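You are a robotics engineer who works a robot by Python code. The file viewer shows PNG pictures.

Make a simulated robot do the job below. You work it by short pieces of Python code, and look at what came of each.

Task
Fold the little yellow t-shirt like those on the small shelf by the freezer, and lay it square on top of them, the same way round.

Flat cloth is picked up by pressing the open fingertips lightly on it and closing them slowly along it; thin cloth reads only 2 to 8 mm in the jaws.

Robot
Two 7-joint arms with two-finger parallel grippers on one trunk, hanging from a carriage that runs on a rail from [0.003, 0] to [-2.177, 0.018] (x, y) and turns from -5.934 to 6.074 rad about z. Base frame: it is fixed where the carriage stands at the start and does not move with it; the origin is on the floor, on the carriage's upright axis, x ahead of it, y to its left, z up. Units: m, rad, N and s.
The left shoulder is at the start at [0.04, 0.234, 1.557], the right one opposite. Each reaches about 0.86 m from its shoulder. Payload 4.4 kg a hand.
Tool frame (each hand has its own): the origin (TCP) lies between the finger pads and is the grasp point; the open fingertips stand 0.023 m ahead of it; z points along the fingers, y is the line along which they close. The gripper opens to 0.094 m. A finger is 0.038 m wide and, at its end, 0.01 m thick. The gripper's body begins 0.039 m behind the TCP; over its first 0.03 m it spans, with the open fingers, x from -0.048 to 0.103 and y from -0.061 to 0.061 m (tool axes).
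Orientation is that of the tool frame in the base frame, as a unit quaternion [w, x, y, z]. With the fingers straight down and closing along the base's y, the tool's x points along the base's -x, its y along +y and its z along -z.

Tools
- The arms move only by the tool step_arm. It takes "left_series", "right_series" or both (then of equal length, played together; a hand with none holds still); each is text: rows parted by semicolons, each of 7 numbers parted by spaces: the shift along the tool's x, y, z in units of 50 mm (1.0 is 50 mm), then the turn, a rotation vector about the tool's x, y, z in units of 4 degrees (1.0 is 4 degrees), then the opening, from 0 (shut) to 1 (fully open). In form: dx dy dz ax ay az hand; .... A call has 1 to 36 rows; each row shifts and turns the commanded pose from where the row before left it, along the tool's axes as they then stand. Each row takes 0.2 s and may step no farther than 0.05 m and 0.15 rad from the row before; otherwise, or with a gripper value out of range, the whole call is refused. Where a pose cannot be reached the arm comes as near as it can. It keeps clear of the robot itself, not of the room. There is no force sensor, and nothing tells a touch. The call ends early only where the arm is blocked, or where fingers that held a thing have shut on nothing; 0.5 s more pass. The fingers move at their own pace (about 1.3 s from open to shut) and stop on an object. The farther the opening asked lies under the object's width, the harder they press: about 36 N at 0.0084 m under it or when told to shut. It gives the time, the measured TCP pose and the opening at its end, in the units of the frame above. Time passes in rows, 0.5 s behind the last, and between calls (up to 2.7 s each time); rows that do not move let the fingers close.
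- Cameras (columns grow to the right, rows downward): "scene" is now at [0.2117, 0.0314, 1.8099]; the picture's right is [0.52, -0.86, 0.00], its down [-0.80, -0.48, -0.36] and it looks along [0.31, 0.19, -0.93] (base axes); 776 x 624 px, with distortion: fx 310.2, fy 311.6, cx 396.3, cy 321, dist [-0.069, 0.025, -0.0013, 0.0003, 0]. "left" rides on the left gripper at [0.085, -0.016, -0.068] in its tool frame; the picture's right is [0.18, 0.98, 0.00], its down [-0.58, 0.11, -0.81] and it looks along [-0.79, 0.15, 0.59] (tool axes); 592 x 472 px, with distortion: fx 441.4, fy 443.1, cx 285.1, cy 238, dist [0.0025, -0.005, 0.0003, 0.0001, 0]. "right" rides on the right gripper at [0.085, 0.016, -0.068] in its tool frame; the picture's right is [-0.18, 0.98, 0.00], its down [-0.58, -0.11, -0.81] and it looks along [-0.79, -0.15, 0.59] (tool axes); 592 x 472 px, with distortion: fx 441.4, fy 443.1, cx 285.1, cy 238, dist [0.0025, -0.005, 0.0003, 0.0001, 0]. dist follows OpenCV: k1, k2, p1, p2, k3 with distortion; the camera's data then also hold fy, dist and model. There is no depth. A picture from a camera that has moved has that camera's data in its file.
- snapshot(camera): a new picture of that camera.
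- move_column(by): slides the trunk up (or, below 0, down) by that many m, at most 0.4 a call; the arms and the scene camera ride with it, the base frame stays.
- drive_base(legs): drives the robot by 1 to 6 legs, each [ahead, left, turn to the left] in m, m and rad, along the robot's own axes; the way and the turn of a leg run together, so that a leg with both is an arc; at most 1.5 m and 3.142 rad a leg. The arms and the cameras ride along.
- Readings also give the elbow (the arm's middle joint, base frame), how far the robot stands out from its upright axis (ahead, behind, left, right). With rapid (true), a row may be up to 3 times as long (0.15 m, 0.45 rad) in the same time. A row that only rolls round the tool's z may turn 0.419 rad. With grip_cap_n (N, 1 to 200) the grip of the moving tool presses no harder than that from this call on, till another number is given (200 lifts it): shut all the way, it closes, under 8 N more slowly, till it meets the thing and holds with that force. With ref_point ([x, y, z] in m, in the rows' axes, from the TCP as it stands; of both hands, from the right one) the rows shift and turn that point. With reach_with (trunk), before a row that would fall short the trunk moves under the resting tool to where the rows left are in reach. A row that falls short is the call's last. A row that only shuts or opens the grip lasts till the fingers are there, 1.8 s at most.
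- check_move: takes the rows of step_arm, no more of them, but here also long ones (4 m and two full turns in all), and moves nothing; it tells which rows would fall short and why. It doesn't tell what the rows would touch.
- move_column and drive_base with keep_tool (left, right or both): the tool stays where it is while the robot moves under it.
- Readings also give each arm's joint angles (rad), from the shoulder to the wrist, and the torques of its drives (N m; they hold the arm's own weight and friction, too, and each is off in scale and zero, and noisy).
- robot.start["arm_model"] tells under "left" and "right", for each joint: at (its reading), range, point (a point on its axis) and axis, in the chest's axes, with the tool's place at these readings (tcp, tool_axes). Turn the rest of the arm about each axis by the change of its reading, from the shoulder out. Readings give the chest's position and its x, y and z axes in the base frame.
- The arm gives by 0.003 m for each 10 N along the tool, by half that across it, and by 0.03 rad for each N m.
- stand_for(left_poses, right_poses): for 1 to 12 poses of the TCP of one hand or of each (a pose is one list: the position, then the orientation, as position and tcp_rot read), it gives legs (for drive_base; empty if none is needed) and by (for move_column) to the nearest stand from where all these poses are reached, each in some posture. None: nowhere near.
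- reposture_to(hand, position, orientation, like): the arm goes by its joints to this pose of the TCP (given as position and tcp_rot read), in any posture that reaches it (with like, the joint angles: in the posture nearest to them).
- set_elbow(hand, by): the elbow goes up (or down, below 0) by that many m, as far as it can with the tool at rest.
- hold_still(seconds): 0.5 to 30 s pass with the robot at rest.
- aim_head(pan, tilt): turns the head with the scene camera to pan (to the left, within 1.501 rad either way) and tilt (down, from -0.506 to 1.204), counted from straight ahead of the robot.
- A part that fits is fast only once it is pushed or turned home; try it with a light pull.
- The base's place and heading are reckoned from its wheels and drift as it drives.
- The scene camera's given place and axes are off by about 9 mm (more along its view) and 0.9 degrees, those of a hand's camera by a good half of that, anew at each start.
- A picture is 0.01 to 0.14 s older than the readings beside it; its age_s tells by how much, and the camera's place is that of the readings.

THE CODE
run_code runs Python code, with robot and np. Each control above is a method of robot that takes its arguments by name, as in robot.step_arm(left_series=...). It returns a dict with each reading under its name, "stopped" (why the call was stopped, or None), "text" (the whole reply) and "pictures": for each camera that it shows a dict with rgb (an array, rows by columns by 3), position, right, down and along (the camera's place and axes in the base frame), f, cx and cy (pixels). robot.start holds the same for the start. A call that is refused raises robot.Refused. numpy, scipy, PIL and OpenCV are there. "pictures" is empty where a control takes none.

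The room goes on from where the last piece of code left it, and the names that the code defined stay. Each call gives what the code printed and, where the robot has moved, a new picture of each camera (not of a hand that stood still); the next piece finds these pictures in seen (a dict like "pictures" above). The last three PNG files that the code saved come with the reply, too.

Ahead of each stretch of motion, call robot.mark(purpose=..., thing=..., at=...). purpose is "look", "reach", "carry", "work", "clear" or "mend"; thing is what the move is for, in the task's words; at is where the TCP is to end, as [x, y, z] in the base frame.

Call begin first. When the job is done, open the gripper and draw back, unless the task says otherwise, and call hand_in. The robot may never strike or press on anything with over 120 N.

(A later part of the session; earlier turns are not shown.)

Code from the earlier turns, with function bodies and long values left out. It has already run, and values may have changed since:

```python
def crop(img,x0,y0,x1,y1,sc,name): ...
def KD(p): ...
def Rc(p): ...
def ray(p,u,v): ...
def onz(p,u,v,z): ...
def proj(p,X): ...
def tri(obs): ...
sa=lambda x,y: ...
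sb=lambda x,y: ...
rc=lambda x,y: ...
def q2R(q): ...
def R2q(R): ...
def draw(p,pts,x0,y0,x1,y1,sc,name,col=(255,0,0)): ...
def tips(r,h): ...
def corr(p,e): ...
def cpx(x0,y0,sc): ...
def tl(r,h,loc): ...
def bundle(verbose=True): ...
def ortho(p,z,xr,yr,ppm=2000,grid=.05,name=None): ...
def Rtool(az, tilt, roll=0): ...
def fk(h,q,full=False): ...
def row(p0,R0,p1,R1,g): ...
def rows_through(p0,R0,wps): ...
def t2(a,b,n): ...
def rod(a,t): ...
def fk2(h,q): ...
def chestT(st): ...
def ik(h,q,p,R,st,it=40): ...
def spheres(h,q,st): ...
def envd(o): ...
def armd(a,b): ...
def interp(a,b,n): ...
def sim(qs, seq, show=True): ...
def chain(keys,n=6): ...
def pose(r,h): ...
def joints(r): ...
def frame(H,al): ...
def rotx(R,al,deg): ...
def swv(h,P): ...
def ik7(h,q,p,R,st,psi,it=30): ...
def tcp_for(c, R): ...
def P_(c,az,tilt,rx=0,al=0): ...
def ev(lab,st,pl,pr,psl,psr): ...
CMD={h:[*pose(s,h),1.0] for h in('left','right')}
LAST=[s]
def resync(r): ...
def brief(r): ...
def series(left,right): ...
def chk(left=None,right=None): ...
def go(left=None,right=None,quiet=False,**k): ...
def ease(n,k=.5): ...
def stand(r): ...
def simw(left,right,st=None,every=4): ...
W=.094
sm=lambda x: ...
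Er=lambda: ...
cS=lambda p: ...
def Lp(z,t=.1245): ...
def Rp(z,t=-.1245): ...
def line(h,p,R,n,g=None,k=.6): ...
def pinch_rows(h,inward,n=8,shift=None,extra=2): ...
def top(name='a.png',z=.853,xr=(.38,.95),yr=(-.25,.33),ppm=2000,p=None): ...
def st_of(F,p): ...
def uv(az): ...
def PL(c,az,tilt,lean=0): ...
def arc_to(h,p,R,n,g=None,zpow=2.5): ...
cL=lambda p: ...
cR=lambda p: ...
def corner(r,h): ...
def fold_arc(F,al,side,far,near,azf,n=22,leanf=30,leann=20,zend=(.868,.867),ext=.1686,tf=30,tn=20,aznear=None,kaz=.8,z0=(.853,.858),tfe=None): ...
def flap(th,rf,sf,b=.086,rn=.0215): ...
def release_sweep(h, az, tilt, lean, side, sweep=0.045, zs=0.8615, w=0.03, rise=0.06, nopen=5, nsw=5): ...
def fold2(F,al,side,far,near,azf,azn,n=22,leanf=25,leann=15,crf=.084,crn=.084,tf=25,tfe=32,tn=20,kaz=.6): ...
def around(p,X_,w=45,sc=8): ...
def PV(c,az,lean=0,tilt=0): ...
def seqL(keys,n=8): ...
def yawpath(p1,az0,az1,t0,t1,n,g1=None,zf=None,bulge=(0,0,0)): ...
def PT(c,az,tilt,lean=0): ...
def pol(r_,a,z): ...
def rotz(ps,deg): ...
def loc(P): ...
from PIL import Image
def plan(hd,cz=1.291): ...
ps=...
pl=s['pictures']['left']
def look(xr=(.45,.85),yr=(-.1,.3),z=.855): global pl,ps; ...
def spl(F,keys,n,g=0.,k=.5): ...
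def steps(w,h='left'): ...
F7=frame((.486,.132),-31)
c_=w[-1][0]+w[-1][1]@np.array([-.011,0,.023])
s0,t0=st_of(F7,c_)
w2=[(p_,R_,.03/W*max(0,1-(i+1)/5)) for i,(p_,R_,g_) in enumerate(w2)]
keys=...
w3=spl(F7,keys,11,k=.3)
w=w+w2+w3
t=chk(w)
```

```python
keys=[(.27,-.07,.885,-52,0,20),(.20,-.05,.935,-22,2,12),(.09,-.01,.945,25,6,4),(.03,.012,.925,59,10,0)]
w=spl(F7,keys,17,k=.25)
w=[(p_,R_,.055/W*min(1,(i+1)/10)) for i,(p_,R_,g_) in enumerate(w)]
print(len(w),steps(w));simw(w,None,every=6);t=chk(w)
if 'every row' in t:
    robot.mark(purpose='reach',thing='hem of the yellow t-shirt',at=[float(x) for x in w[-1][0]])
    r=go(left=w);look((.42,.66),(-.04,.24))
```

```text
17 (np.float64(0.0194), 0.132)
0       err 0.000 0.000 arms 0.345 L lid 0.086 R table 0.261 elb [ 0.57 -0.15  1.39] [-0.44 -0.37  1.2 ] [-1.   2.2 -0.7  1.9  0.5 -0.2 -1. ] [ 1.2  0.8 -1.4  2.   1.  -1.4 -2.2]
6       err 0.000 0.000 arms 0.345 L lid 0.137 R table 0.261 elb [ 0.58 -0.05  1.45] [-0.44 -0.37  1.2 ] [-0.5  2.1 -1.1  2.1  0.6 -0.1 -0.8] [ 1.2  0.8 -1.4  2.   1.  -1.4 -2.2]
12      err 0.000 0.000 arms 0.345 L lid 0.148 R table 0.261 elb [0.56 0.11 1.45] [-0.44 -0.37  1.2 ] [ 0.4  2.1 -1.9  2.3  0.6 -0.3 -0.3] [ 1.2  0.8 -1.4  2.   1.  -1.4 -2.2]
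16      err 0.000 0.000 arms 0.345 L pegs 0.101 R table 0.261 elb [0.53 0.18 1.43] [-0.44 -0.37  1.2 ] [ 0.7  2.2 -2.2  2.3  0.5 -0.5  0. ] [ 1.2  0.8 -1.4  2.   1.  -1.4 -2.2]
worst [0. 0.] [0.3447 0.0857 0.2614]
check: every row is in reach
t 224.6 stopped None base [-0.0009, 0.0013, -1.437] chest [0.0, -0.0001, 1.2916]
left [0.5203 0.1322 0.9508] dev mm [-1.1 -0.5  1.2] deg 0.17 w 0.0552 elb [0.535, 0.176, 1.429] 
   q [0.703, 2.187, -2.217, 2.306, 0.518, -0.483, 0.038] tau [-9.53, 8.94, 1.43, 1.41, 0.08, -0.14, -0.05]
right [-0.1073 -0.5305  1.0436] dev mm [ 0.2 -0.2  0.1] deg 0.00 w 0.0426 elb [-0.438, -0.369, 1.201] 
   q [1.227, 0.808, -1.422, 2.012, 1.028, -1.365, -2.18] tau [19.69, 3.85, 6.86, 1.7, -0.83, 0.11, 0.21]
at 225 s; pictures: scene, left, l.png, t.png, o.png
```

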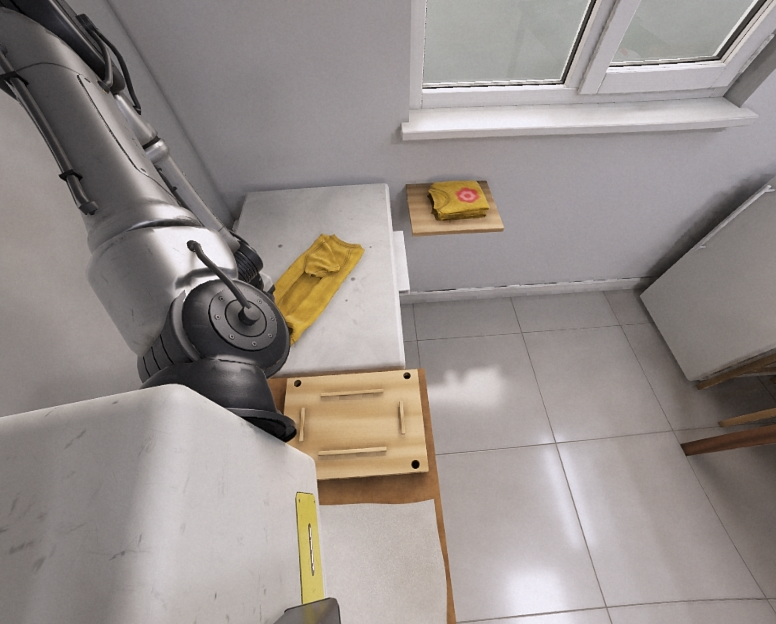

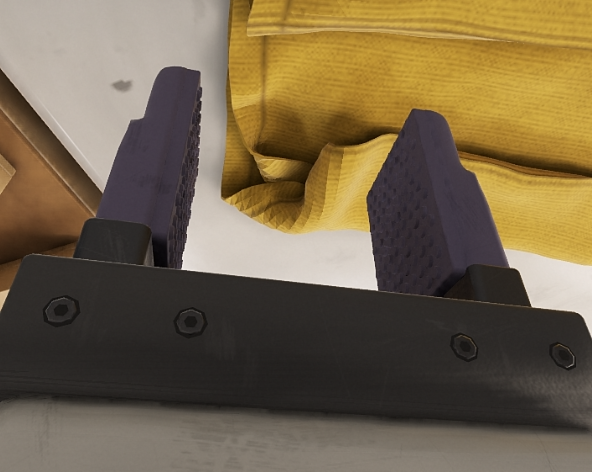

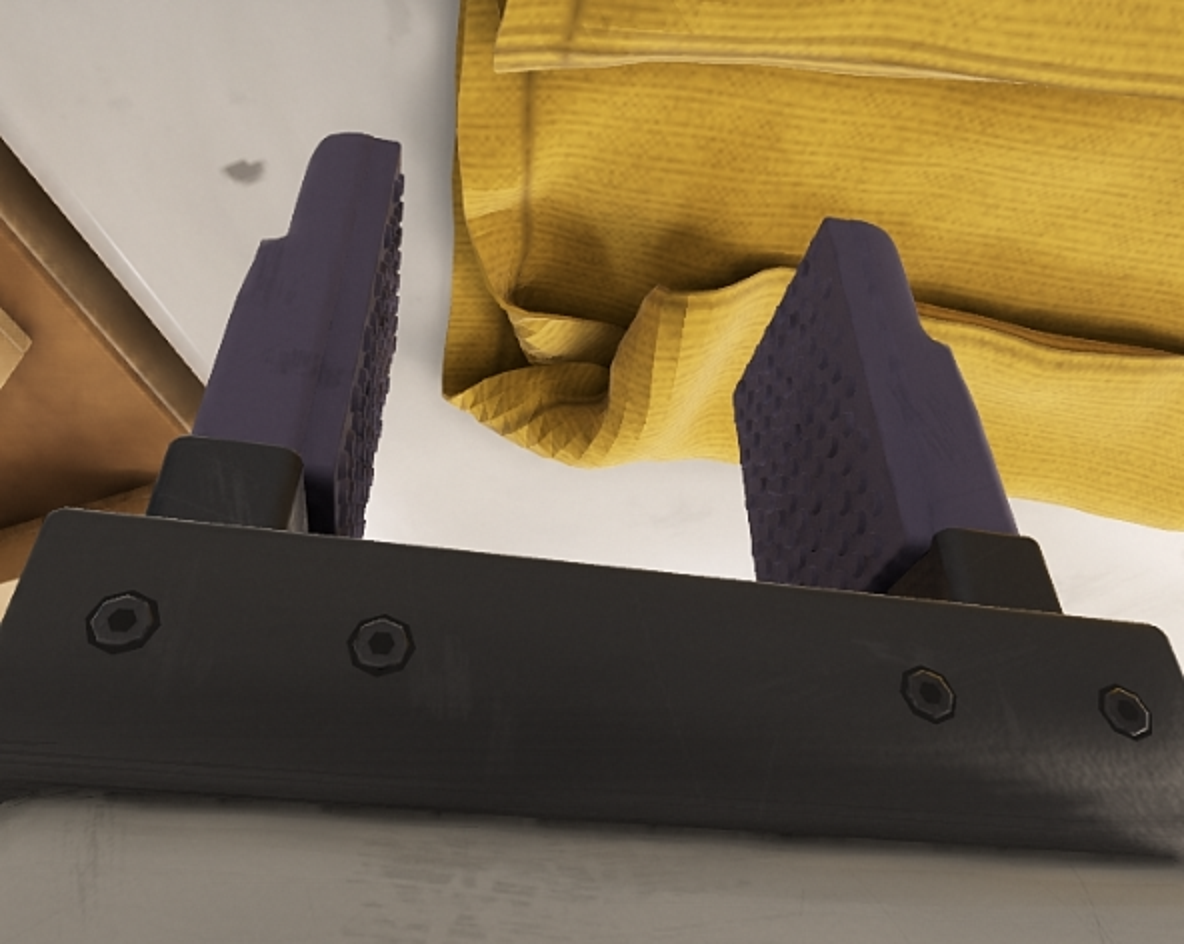

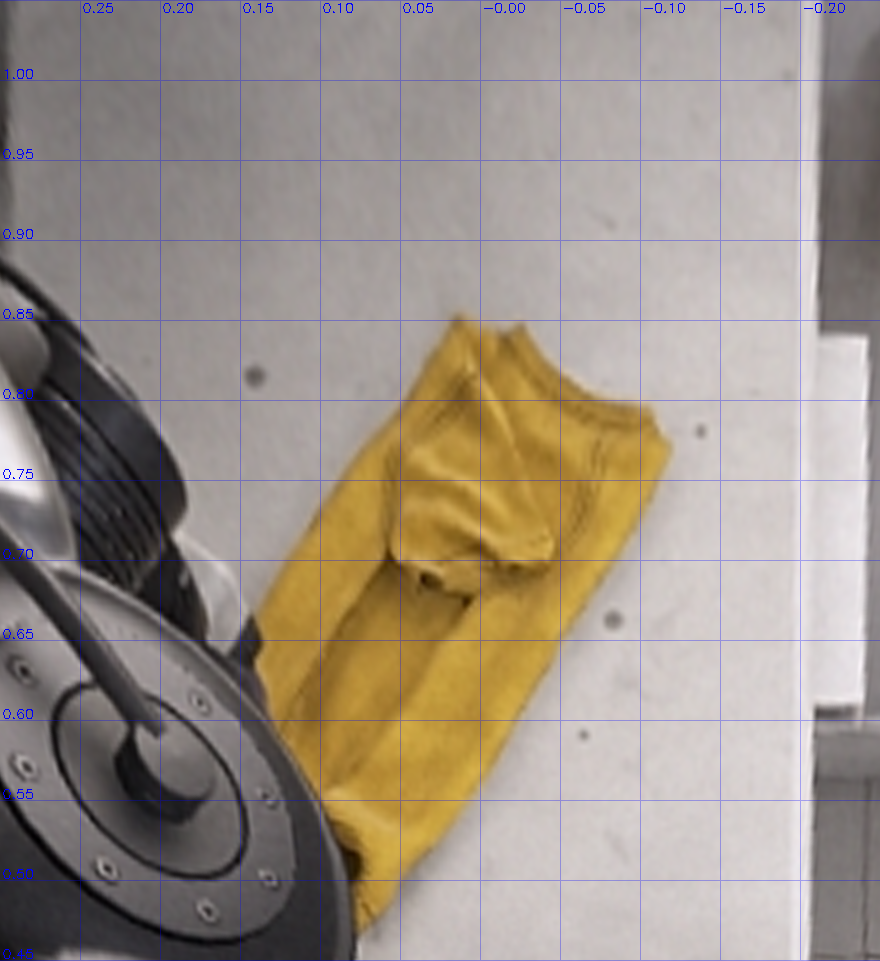

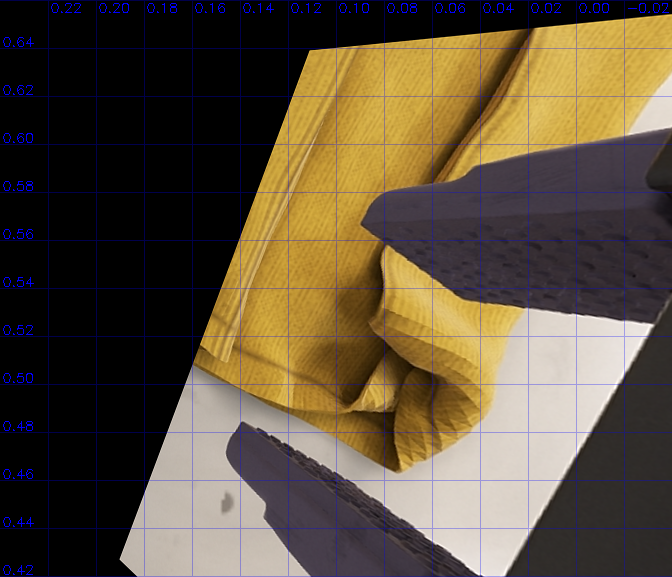

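```python
Lc_=cL(pl)
for a,z in(((229,20),.852),((227,100),.852),((223,195),.852),((247,35),.859),((400,35),.861),((328,143),.878)): print(a,np.round(st_of(F7,onz(Lc_,*a,z)),4))
u7=uv(-31)
w=line('left',*PV(F7(.0235,.016,.8515),59,-4),7,g=.044/W)
print(steps(w));simw(w,None,every=3);t=chk(w)
if 'every row' in t:
    robot.mark(purpose='reach',thing='hem of the yellow t-shirt',at=[float(x) for x in w[-1][0]])
    r=go(left=w)
    s=robot.snapshot(camera='left'); Image.fromarray(s['pictures']['left']['rgb']).resize((1184,944)).save('l0.png')
```

```text
(229, 20) [0.005  0.0271]
(227, 100) [ 0.0076 -0.0069]
(223, 195) [ 0.0108 -0.0615]
(247, 35) [0.0128 0.0252]
(400, 35) [0.0716 0.0367]
(328, 143) [ 0.0519 -0.0052]
(np.float64(0.0144), 0.036)
0       err 0.000 0.000 arms 0.345 L pegs 0.099 R table 0.262 elb [0.54 0.18 1.42] [-0.44 -0.37  1.2 ] [ 0.7  2.2 -2.3  2.3  0.5 -0.5  0.1] [ 1.2  0.8 -1.4  2.   1.  -1.4 -2.2]
3       err 0.000 0.000 arms 0.345 L lid 0.086 R table 0.262 elb [0.53 0.2  1.38] [-0.44 -0.37  1.2 ] [ 1.   2.2 -2.5  2.2  0.4 -0.4  0.1] [ 1.2  0.8 -1.4  2.   1.  -1.4 -2.2]
6       err 0.000 0.000 arms 0.345 L lid 0.055 R table 0.262 elb [0.57 0.16 1.36] [-0.44 -0.37  1.2 ] [ 0.9  2.  -2.5  2.1 -0.3 -0.4  0.9] [ 1.2  0.8 -1.4  2.   1.  -1.4 -2.2]
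worst [0.0001 0.    ] [0.3447 0.055  0.2615]
check: every row is in reach
t 226.7 stopped None base [-0.0009, 0.0013, -1.437] chest [-0.0001, 0.0, 1.2907]
left [0.5127 0.1343 0.8758] dev mm [-0.3 -0.1  1.4] deg 0.20 w 0.0442 elb [0.561, 0.171, 1.358] 
   q [0.927, 2.018, -2.55, 2.133, -0.185, -0.34, 0.698] tau [-9.56, 7.62, -0.03, 1.87, 0.08, -0.09, -0.1]
right [-0.1073 -0.5304  1.0437] dev mm [ 0.2 -0.1  0.2] deg 0.00 w 0.0426 elb [-0.438, -0.369, 1.201] 
   q [1.229, 0.808, -1.421, 2.012, 1.03, -1.367, -2.18] tau [19.61, 4.6, 6.95, 1.75, -0.71, 0.09, 0.15]
at 227 s; pictures: scene, left, l0.png
```

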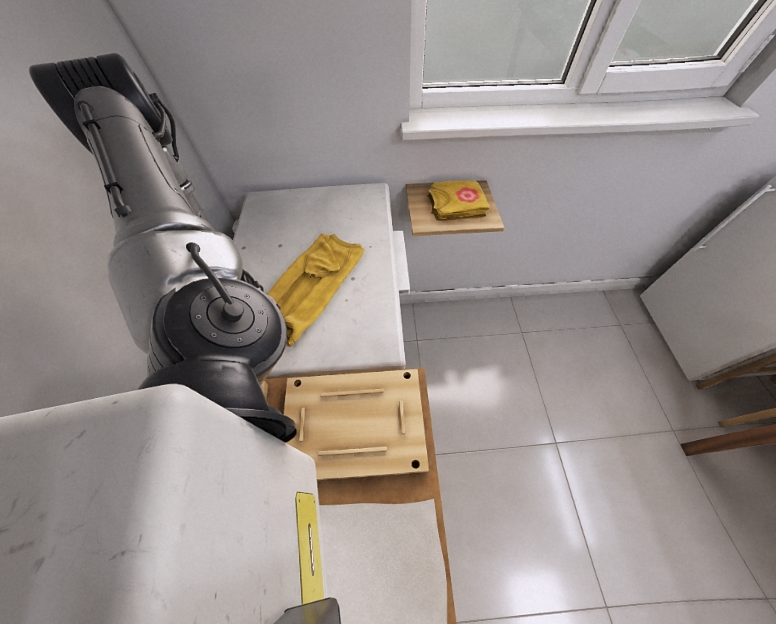

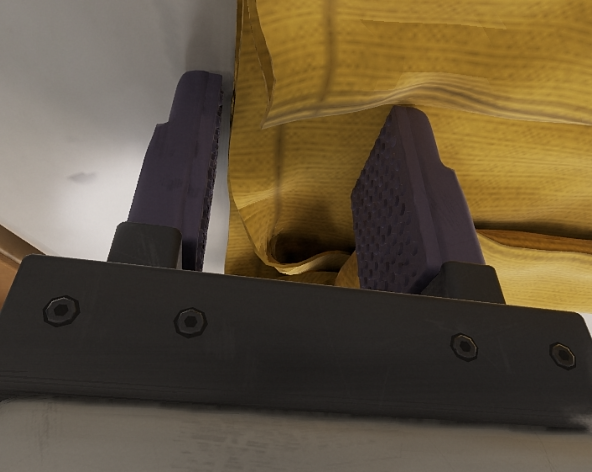

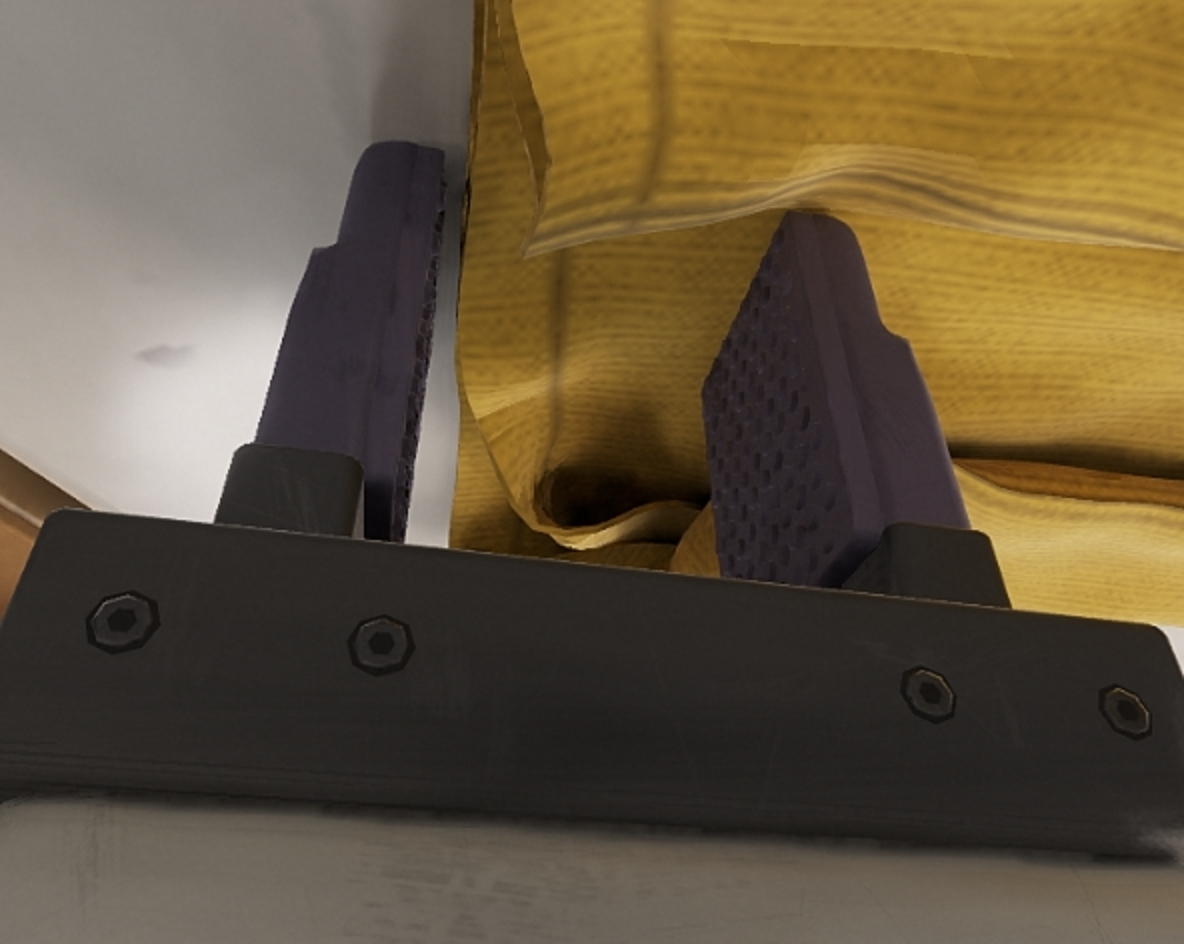

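```python
r=go(pinch_rows('left',u7,n=8))
cb=tl(r,'left',[0,0,.023]);sb_,tb_=st_of(F7,cb);print(sb_,tb_)
HF=[];HG=.195
for f in ease(24,.35):
    th=np.pi*f;rad=(HG-sb_)-.004*np.sin(th)-.019*f
    HF.append((*PV(F7(HG-rad*np.cos(th),tb_-.003*f,.854+.031*f**1.5+.93*rad*np.sin(th)),59,-4+26*sm(f)),0.))
print(steps(HF),st_of(F7,HF[-1][0]+HF[-1][1]@[0,0,.023]));simw(HF,None,every=4);t=chk(HF)
if 'every row' in t and r['left_gripper_width']>.002:
    robot.mark(purpose="work",thing="yellow t-shirt (fold in half, hem to shoulders)",at=[float(v) for v in HF[-1][0]])
    r=go(HF[:13]);look((.5,.8),(-.1,.24));crop(ps['rgb'],255,215,375,335,8,'c.png')
```

```text
t 229.5 stopped None base [-0.0009, 0.0013, -1.437] chest [-0.0, 0.0001, 1.2907]
left [0.5288 0.1249 0.8761] dev mm [-0.9  0.5  1.7] deg 0.22 w 0.0059 elb [0.567, 0.159, 1.36] 
   q [0.871, 1.995, -2.473, 2.107, -0.138, -0.311, 0.695] tau [-7.93, 8.4, 0.35, 1.57, -0.04, -0.11, -0.03]
right [-0.1073 -0.5302  1.0435] dev mm [0.2 0.1 0. ] deg 0.00 w 0.0426 elb [-0.438, -0.369, 1.201] 
   q [1.227, 0.808, -1.421, 2.012, 1.03, -1.367, -2.18] tau [19.93, 4.29, 6.63, 1.74, -0.72, 0.06, 0.19]
0.04191213405447995 0.01601982289083836
(np.float64(0.0229), 0.034) (np.float64(0.32908786594552003), np.float64(0.013019822890838341))
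0       err 0.000 0.000 arms 0.345 L lid 0.070 R table 0.261 elb [0.56 0.16 1.37] [-0.44 -0.37  1.2 ] [ 0.8  2.  -2.4  2.1 -0.1 -0.3  0.7] [ 1.2  0.8 -1.4  2.   1.  -1.4 -2.2]
4       err 0.000 0.000 arms 0.345 L lid 0.131 R table 0.261 elb [0.56 0.13 1.44] [-0.44 -0.37  1.2 ] [ 0.5  2.1 -2.1  2.2  0.  -0.2  0.6] [ 1.2  0.8 -1.4  2.   1.  -1.4 -2.2]
8       err 0.000 0.000 arms 0.345 L lid 0.183 R table 0.261 elb [0.56 0.04 1.48] [-0.44 -0.37  1.2 ] [ 0.   2.2 -1.7  2.1  0.1  0.1  0.7] [ 1.2  0.8 -1.4  2.   1.  -1.4 -2.2]
12      err 0.000 0.000 arms 0.345 L lid 0.192 R table 0.261 elb [ 0.57 -0.03  1.47] [-0.44 -0.37  1.2 ] [-0.3  2.2 -1.4  1.8  0.1  0.5  0.9] [ 1.2  0.8 -1.4  2.   1.  -1.4 -2.2]
16      err 0.000 0.000 arms 0.345 L lid 0.157 R table 0.261 elb [ 0.59 -0.06  1.4 ] [-0.44 -0.37  1.2 ] [-0.6  2.  -1.1  1.4  0.   0.8  1.1] [ 1.2  0.8 -1.4  2.   1.  -1.4 -2.2]
20      err 0.000 0.000 arms 0.345 L lid 0.105 R table 0.261 elb [ 0.61 -0.05  1.33] [-0.44 -0.37  1.2 ] [-0.9  1.9 -0.7  1.1 -0.1  1.   1.2] [ 1.2  0.8 -1.4  2.   1.  -1.4 -2.2]
23      err 0.000 0.000 arms 0.345 L lid 0.072 R table 0.261 elb [ 0.61 -0.03  1.3 ] [-0.44 -0.37  1.2 ] [-1.1  1.8 -0.4  1.  -0.3  1.   1.3] [ 1.2  0.8 -1.4  2.   1.  -1.4 -2.2]
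worst [0.0001 0.    ] [0.3447 0.0702 0.2607]
check: every row is in reach
t 232.6 stopped None base [-0.0009, 0.0013, -1.437] chest [-0.0001, 0.0001, 1.2907]
left [0.683  0.0307 1.0177] dev mm [0.1 0.2 1.1] deg 0.30 w 0.0059 elb [0.568, -0.035, 1.467] 
   q [-0.351, 2.183, -1.346, 1.798, 0.12, 0.522, 0.899] tau [4.47, 14.48, -2.57, -4.28, -0.02, 0.19, -0.07]
right [-0.1073 -0.5303  1.0436] dev mm [0.2 0.  0.1] deg 0.00 w 0.0426 elb [-0.438, -0.369, 1.201] 
   q [1.227, 0.808, -1.421, 2.012, 1.03, -1.367, -2.18] tau [19.22, 4.2, 7.09, 1.49, -0.71, 0.12, 0.23]
at 233 s; pictures: scene, left, t.png, o.png, c.png
```

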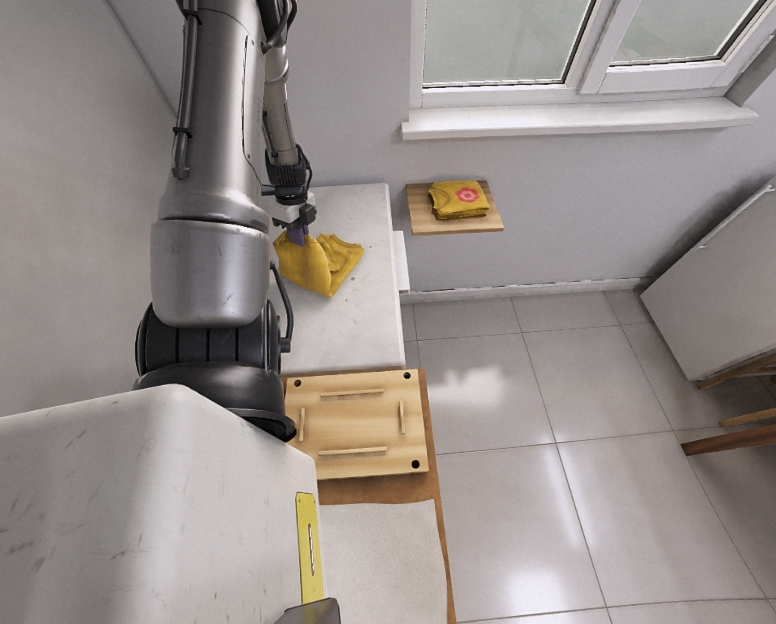

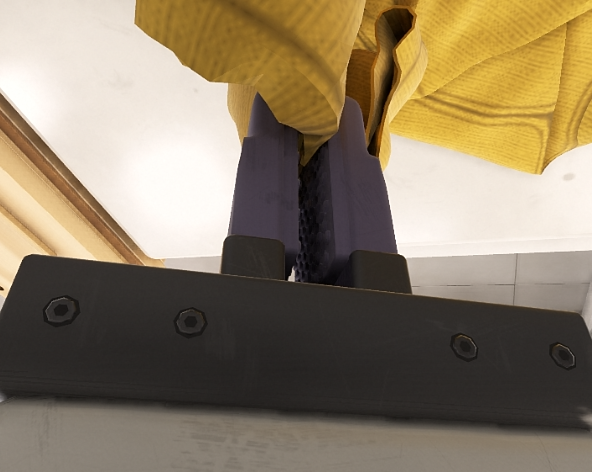

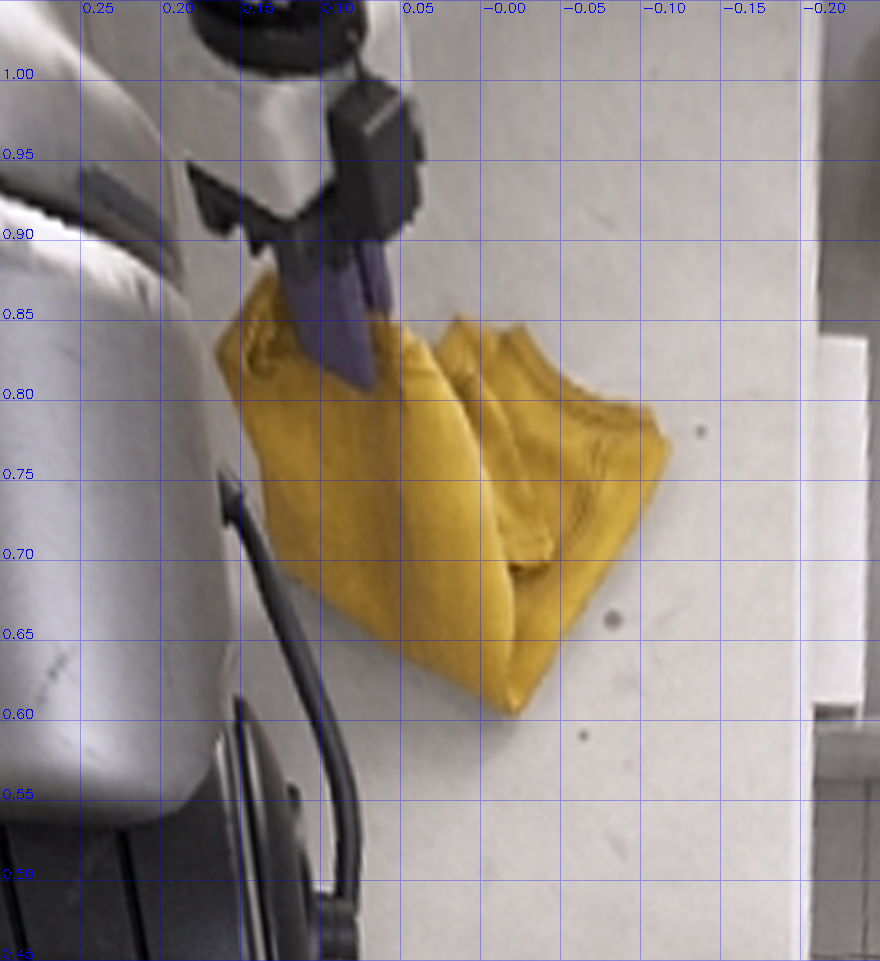

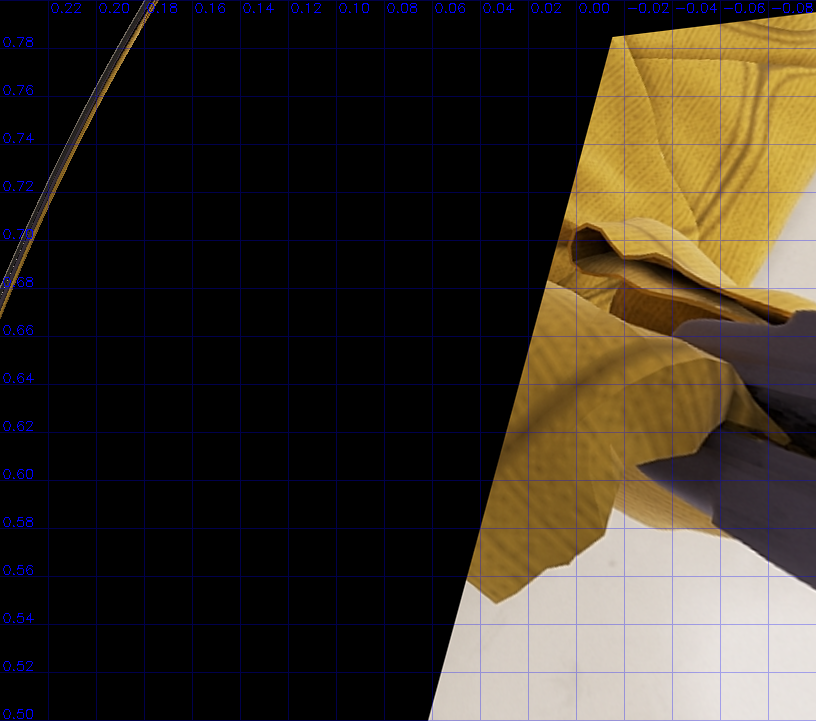

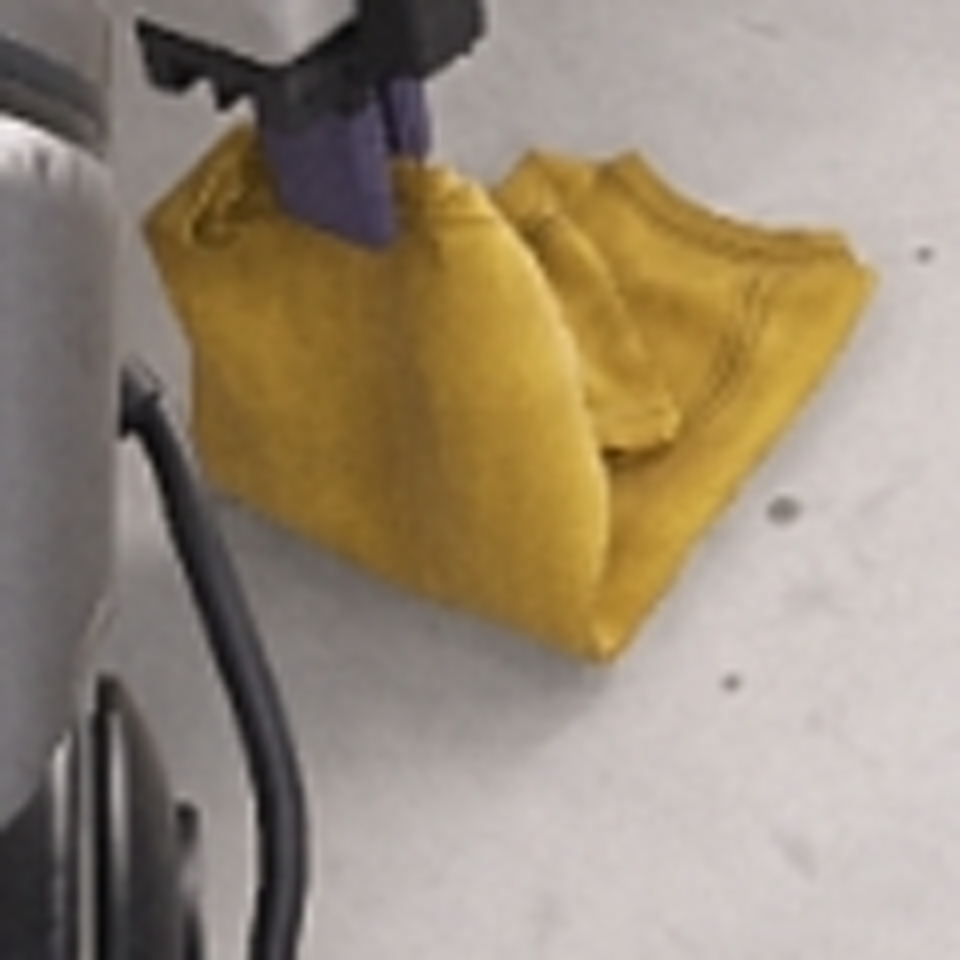

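```python
robot.mark(purpose="work",thing="yellow t-shirt (fold in half, hem to shoulders)",at=[float(v) for v in HF[-1][0]])
r=go(HF[13:]);look((.62,.9),(-.16,.14));crop(ps['rgb'],265,210,375,320,8,'c.png')
```

```text
t 235.7 stopped None base [-0.0009, 0.0013, -1.437] chest [-0.0002, -0.0, 1.2896]
left [ 0.7813 -0.0298  0.9067] dev mm [-0.9  1.   0.4] deg 0.18 w 0.0056 elb [0.613, -0.008, 1.293] 
   q [-0.918, 1.721, -0.428, 1.021, -0.466, 1.047, 1.386] tau [6.07, 11.56, 1.44, -5.82, 0.0, 0.39, -0.09]
right [-0.1074 -0.5304  1.0438] dev mm [ 0.1 -0.1  0.3] deg 0.00 w 0.0426 elb [-0.438, -0.37, 1.2] 
   q [1.23, 0.808, -1.421, 2.014, 1.031, -1.368, -2.18] tau [19.31, 4.84, 6.75, 1.41, -0.84, 0.14, 0.23]
at 236 s; pictures: scene, left, t.png, o.png, c.png
```

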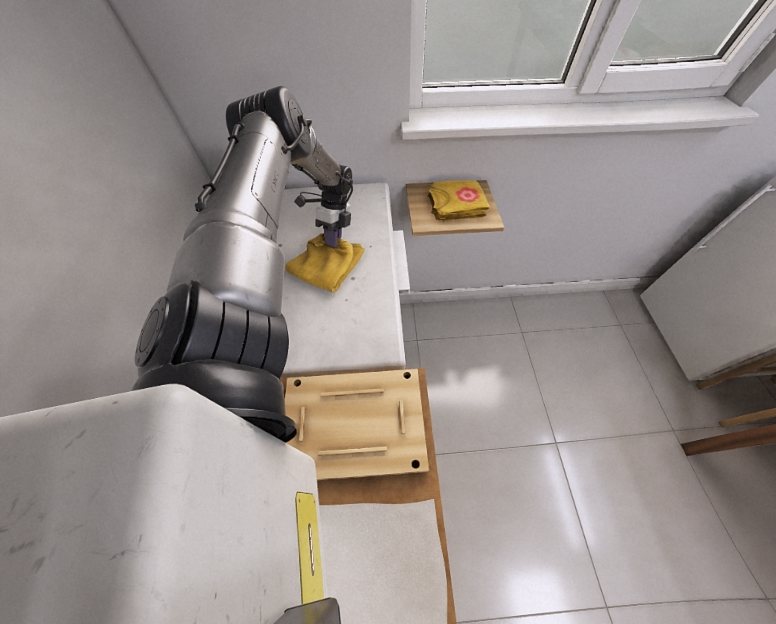

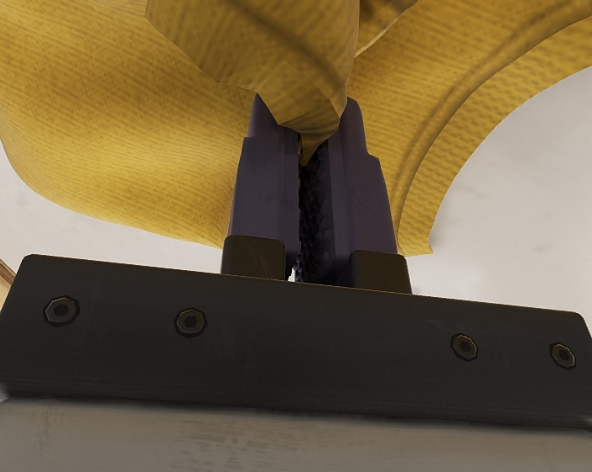

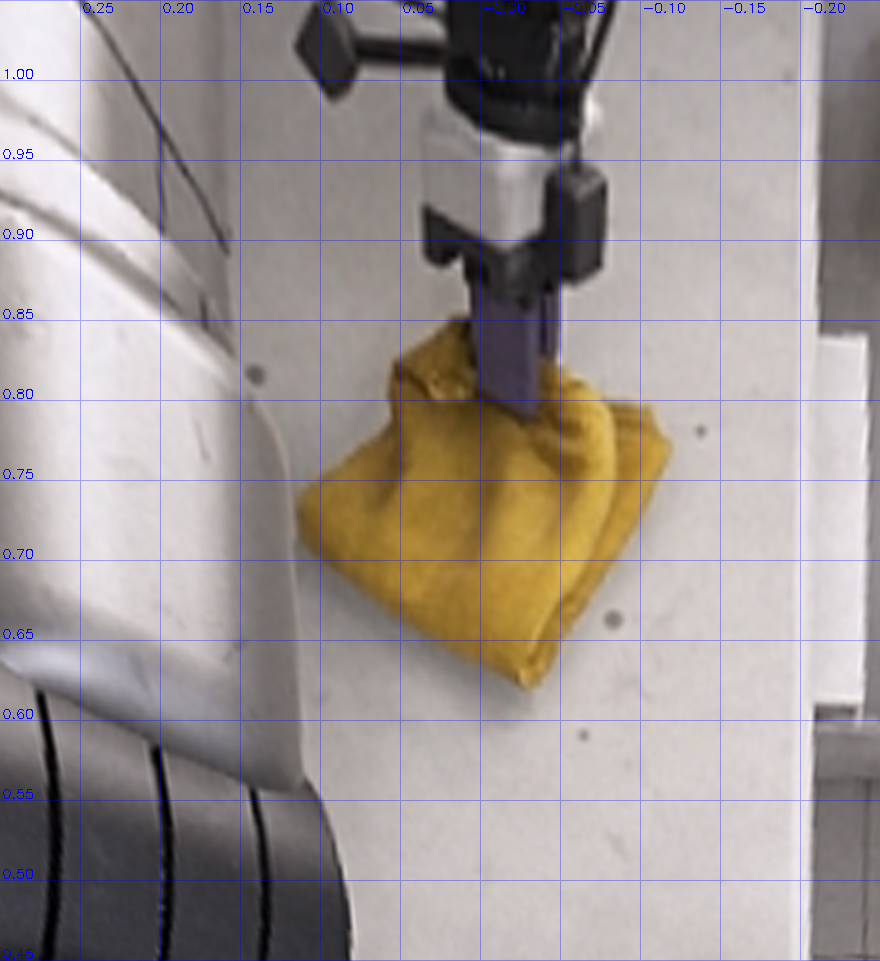

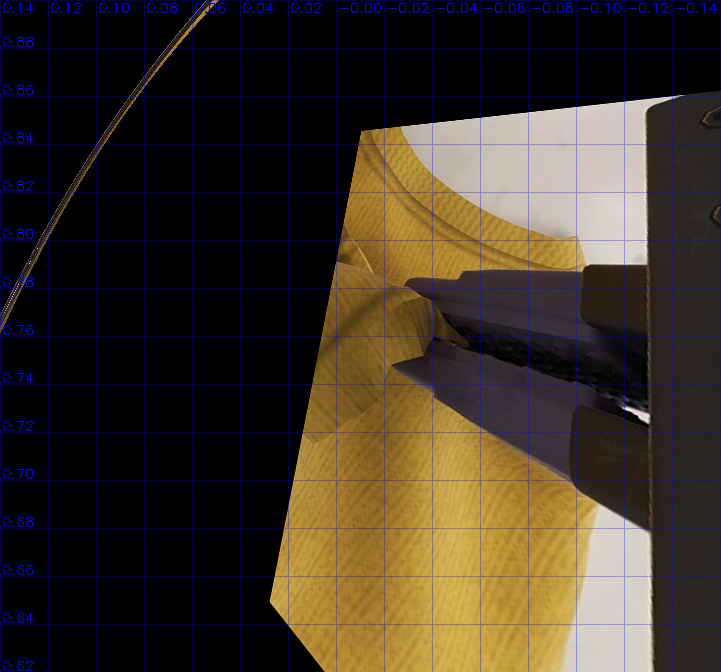

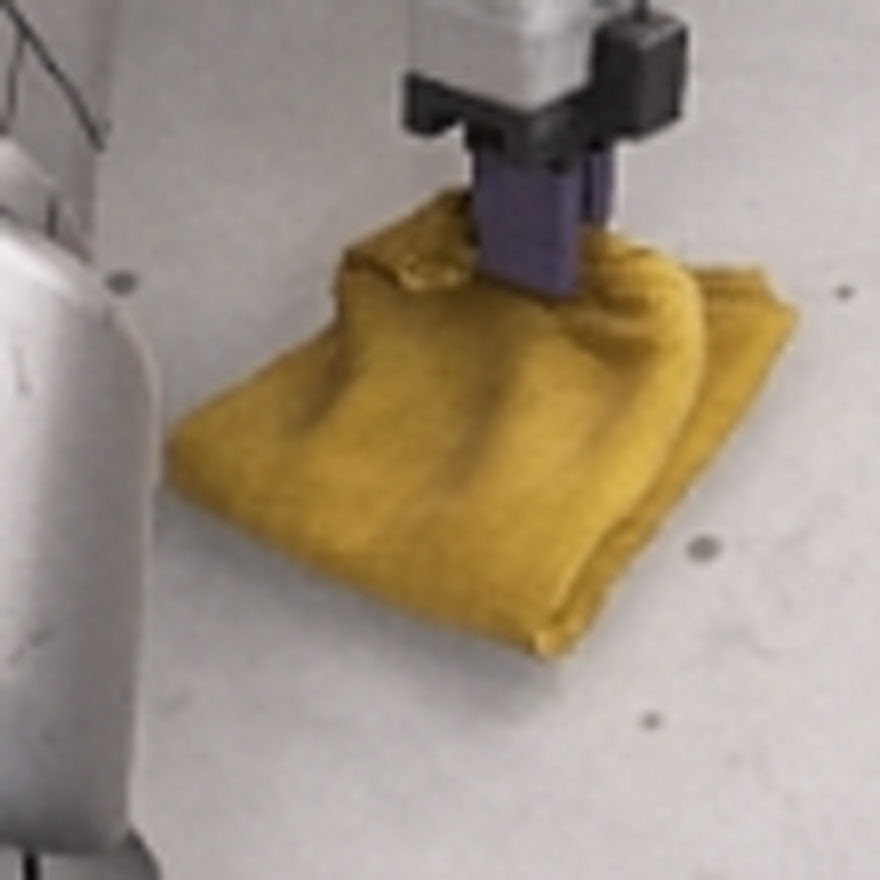

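```python
az=59;c0=tl(LAST[0],'left',[0,0,.023]);w_=.032;Lw=[]
for i in range(1,6):
    f=i/5;c=c0+u7*(.004*f+(w_/2-.003)*np.clip((i-1)/4,0,1));c[2]=c0[2]-.001*f
    Lw.append((*PV(c,az,22*(1-f)),min(1,f*1.25)*w_/W))
for i in range(1,8):
    f=i/7;Lw.append((*PV(c+u7*.058*f+[0,0,-.008*f],az,-8*f),w_/W))
c=c+u7*.058+[0,0,-.008]
Lw+=[(*PV(c+u7*.004+[0,0,.015],az,-10),w_/W),(*PL(c+u7*.002+[0,0,.035],az,5,-9),w_/W)]
c=c+u7*.002+[0,0,.035]
for f in ease(8,.5):
    Lw.append((*PL(c+(F7(.355,.0,.945)-c)*f,az,5+38*f,-9*(1-f)),(w_+.05*f)/W))
print(steps(Lw));simw(Lw,None,every=5);t=chk(Lw)
robot.mark(purpose="clear",thing="hem of the yellow t-shirt",at=[float(v) for v in Lw[-1][0]])
if 'every row' in t:
    r=go(Lw);look((.62,.92),(-.16,.16),z=.865);crop(ps['rgb'],265,210,375,320,8,'c.png')
```

```text
(np.float64(0.0208), 0.108)
0       err 0.000 0.000 arms 0.345 L lid 0.077 R table 0.261 elb [ 0.61 -0.02  1.31] [-0.44 -0.37  1.2 ] [-0.8  1.8 -0.6  1.1 -0.4  0.9  1.3] [ 1.2  0.8 -1.4  2.   1.  -1.4 -2.2]
5       err 0.000 0.000 arms 0.345 L lid 0.088 R table 0.261 elb [ 0.61 -0.01  1.34] [-0.44 -0.37  1.2 ] [-0.6  1.8 -0.9  1.3 -0.1  0.5  1.2] [ 1.2  0.8 -1.4  2.   1.  -1.4 -2.2]
10      err 0.000 0.000 arms 0.345 L lid 0.079 R table 0.261 elb [ 0.61 -0.01  1.32] [-0.44 -0.37  1.2 ] [-0.6  1.8 -0.8  1.2 -0.2  0.5  1.2] [ 1.2  0.8 -1.4  2.   1.  -1.4 -2.2]
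15      err 0.000 0.000 arms 0.345 L lid 0.120 R table 0.261 elb [ 0.6  -0.07  1.36] [-0.44 -0.37  1.2 ] [-0.8  2.  -0.8  1.3 -0.2  0.3  1.4] [ 1.2  0.8 -1.4  2.   1.  -1.4 -2.2]
20      err 0.000 0.000 arms 0.345 L lid 0.141 R table 0.261 elb [ 0.56 -0.18  1.37] [-0.44 -0.37  1.2 ] [-1.1  2.3 -0.8  1.5 -0.9  0.4  2.3] [ 1.2  0.8 -1.4  2.   1.  -1.4 -2.2]
21      err 0.000 0.000 arms 0.345 L lid 0.142 R table 0.261 elb [ 0.56 -0.19  1.37] [-0.44 -0.37  1.2 ] [-1.1  2.3 -0.7  1.5 -1.   0.5  2.4] [ 1.2  0.8 -1.4  2.   1.  -1.4 -2.2]
worst [0.0001 0.    ] [0.3447 0.0767 0.2605]
check: every row is in reach
t 240.6 stopped None base [-0.0009, 0.0013, -1.437] chest [-0.0, 0.0, 1.2917]
left [ 0.7897 -0.0519  0.9763] dev mm [0.3 0.5 1.5] deg 0.24 w 0.0823 elb [0.556, -0.192, 1.367] 
   q [-1.152, 2.311, -0.738, 1.525, -0.922, 0.431, 2.34] tau [14.38, 5.73, -5.75, -4.58, -0.08, 0.68, -0.08]
right [-0.1072 -0.5303  1.0437] dev mm [0.3 0.  0.2] deg 0.00 w 0.0426 elb [-0.438, -0.369, 1.201] 
   q [1.227, 0.808, -1.422, 2.012, 1.028, -1.365, -2.18] tau [19.21, 4.43, 6.41, 1.44, -0.85, 0.17, 0.22]
at 241 s; pictures: scene, left, t.png, o.png, c.png
```

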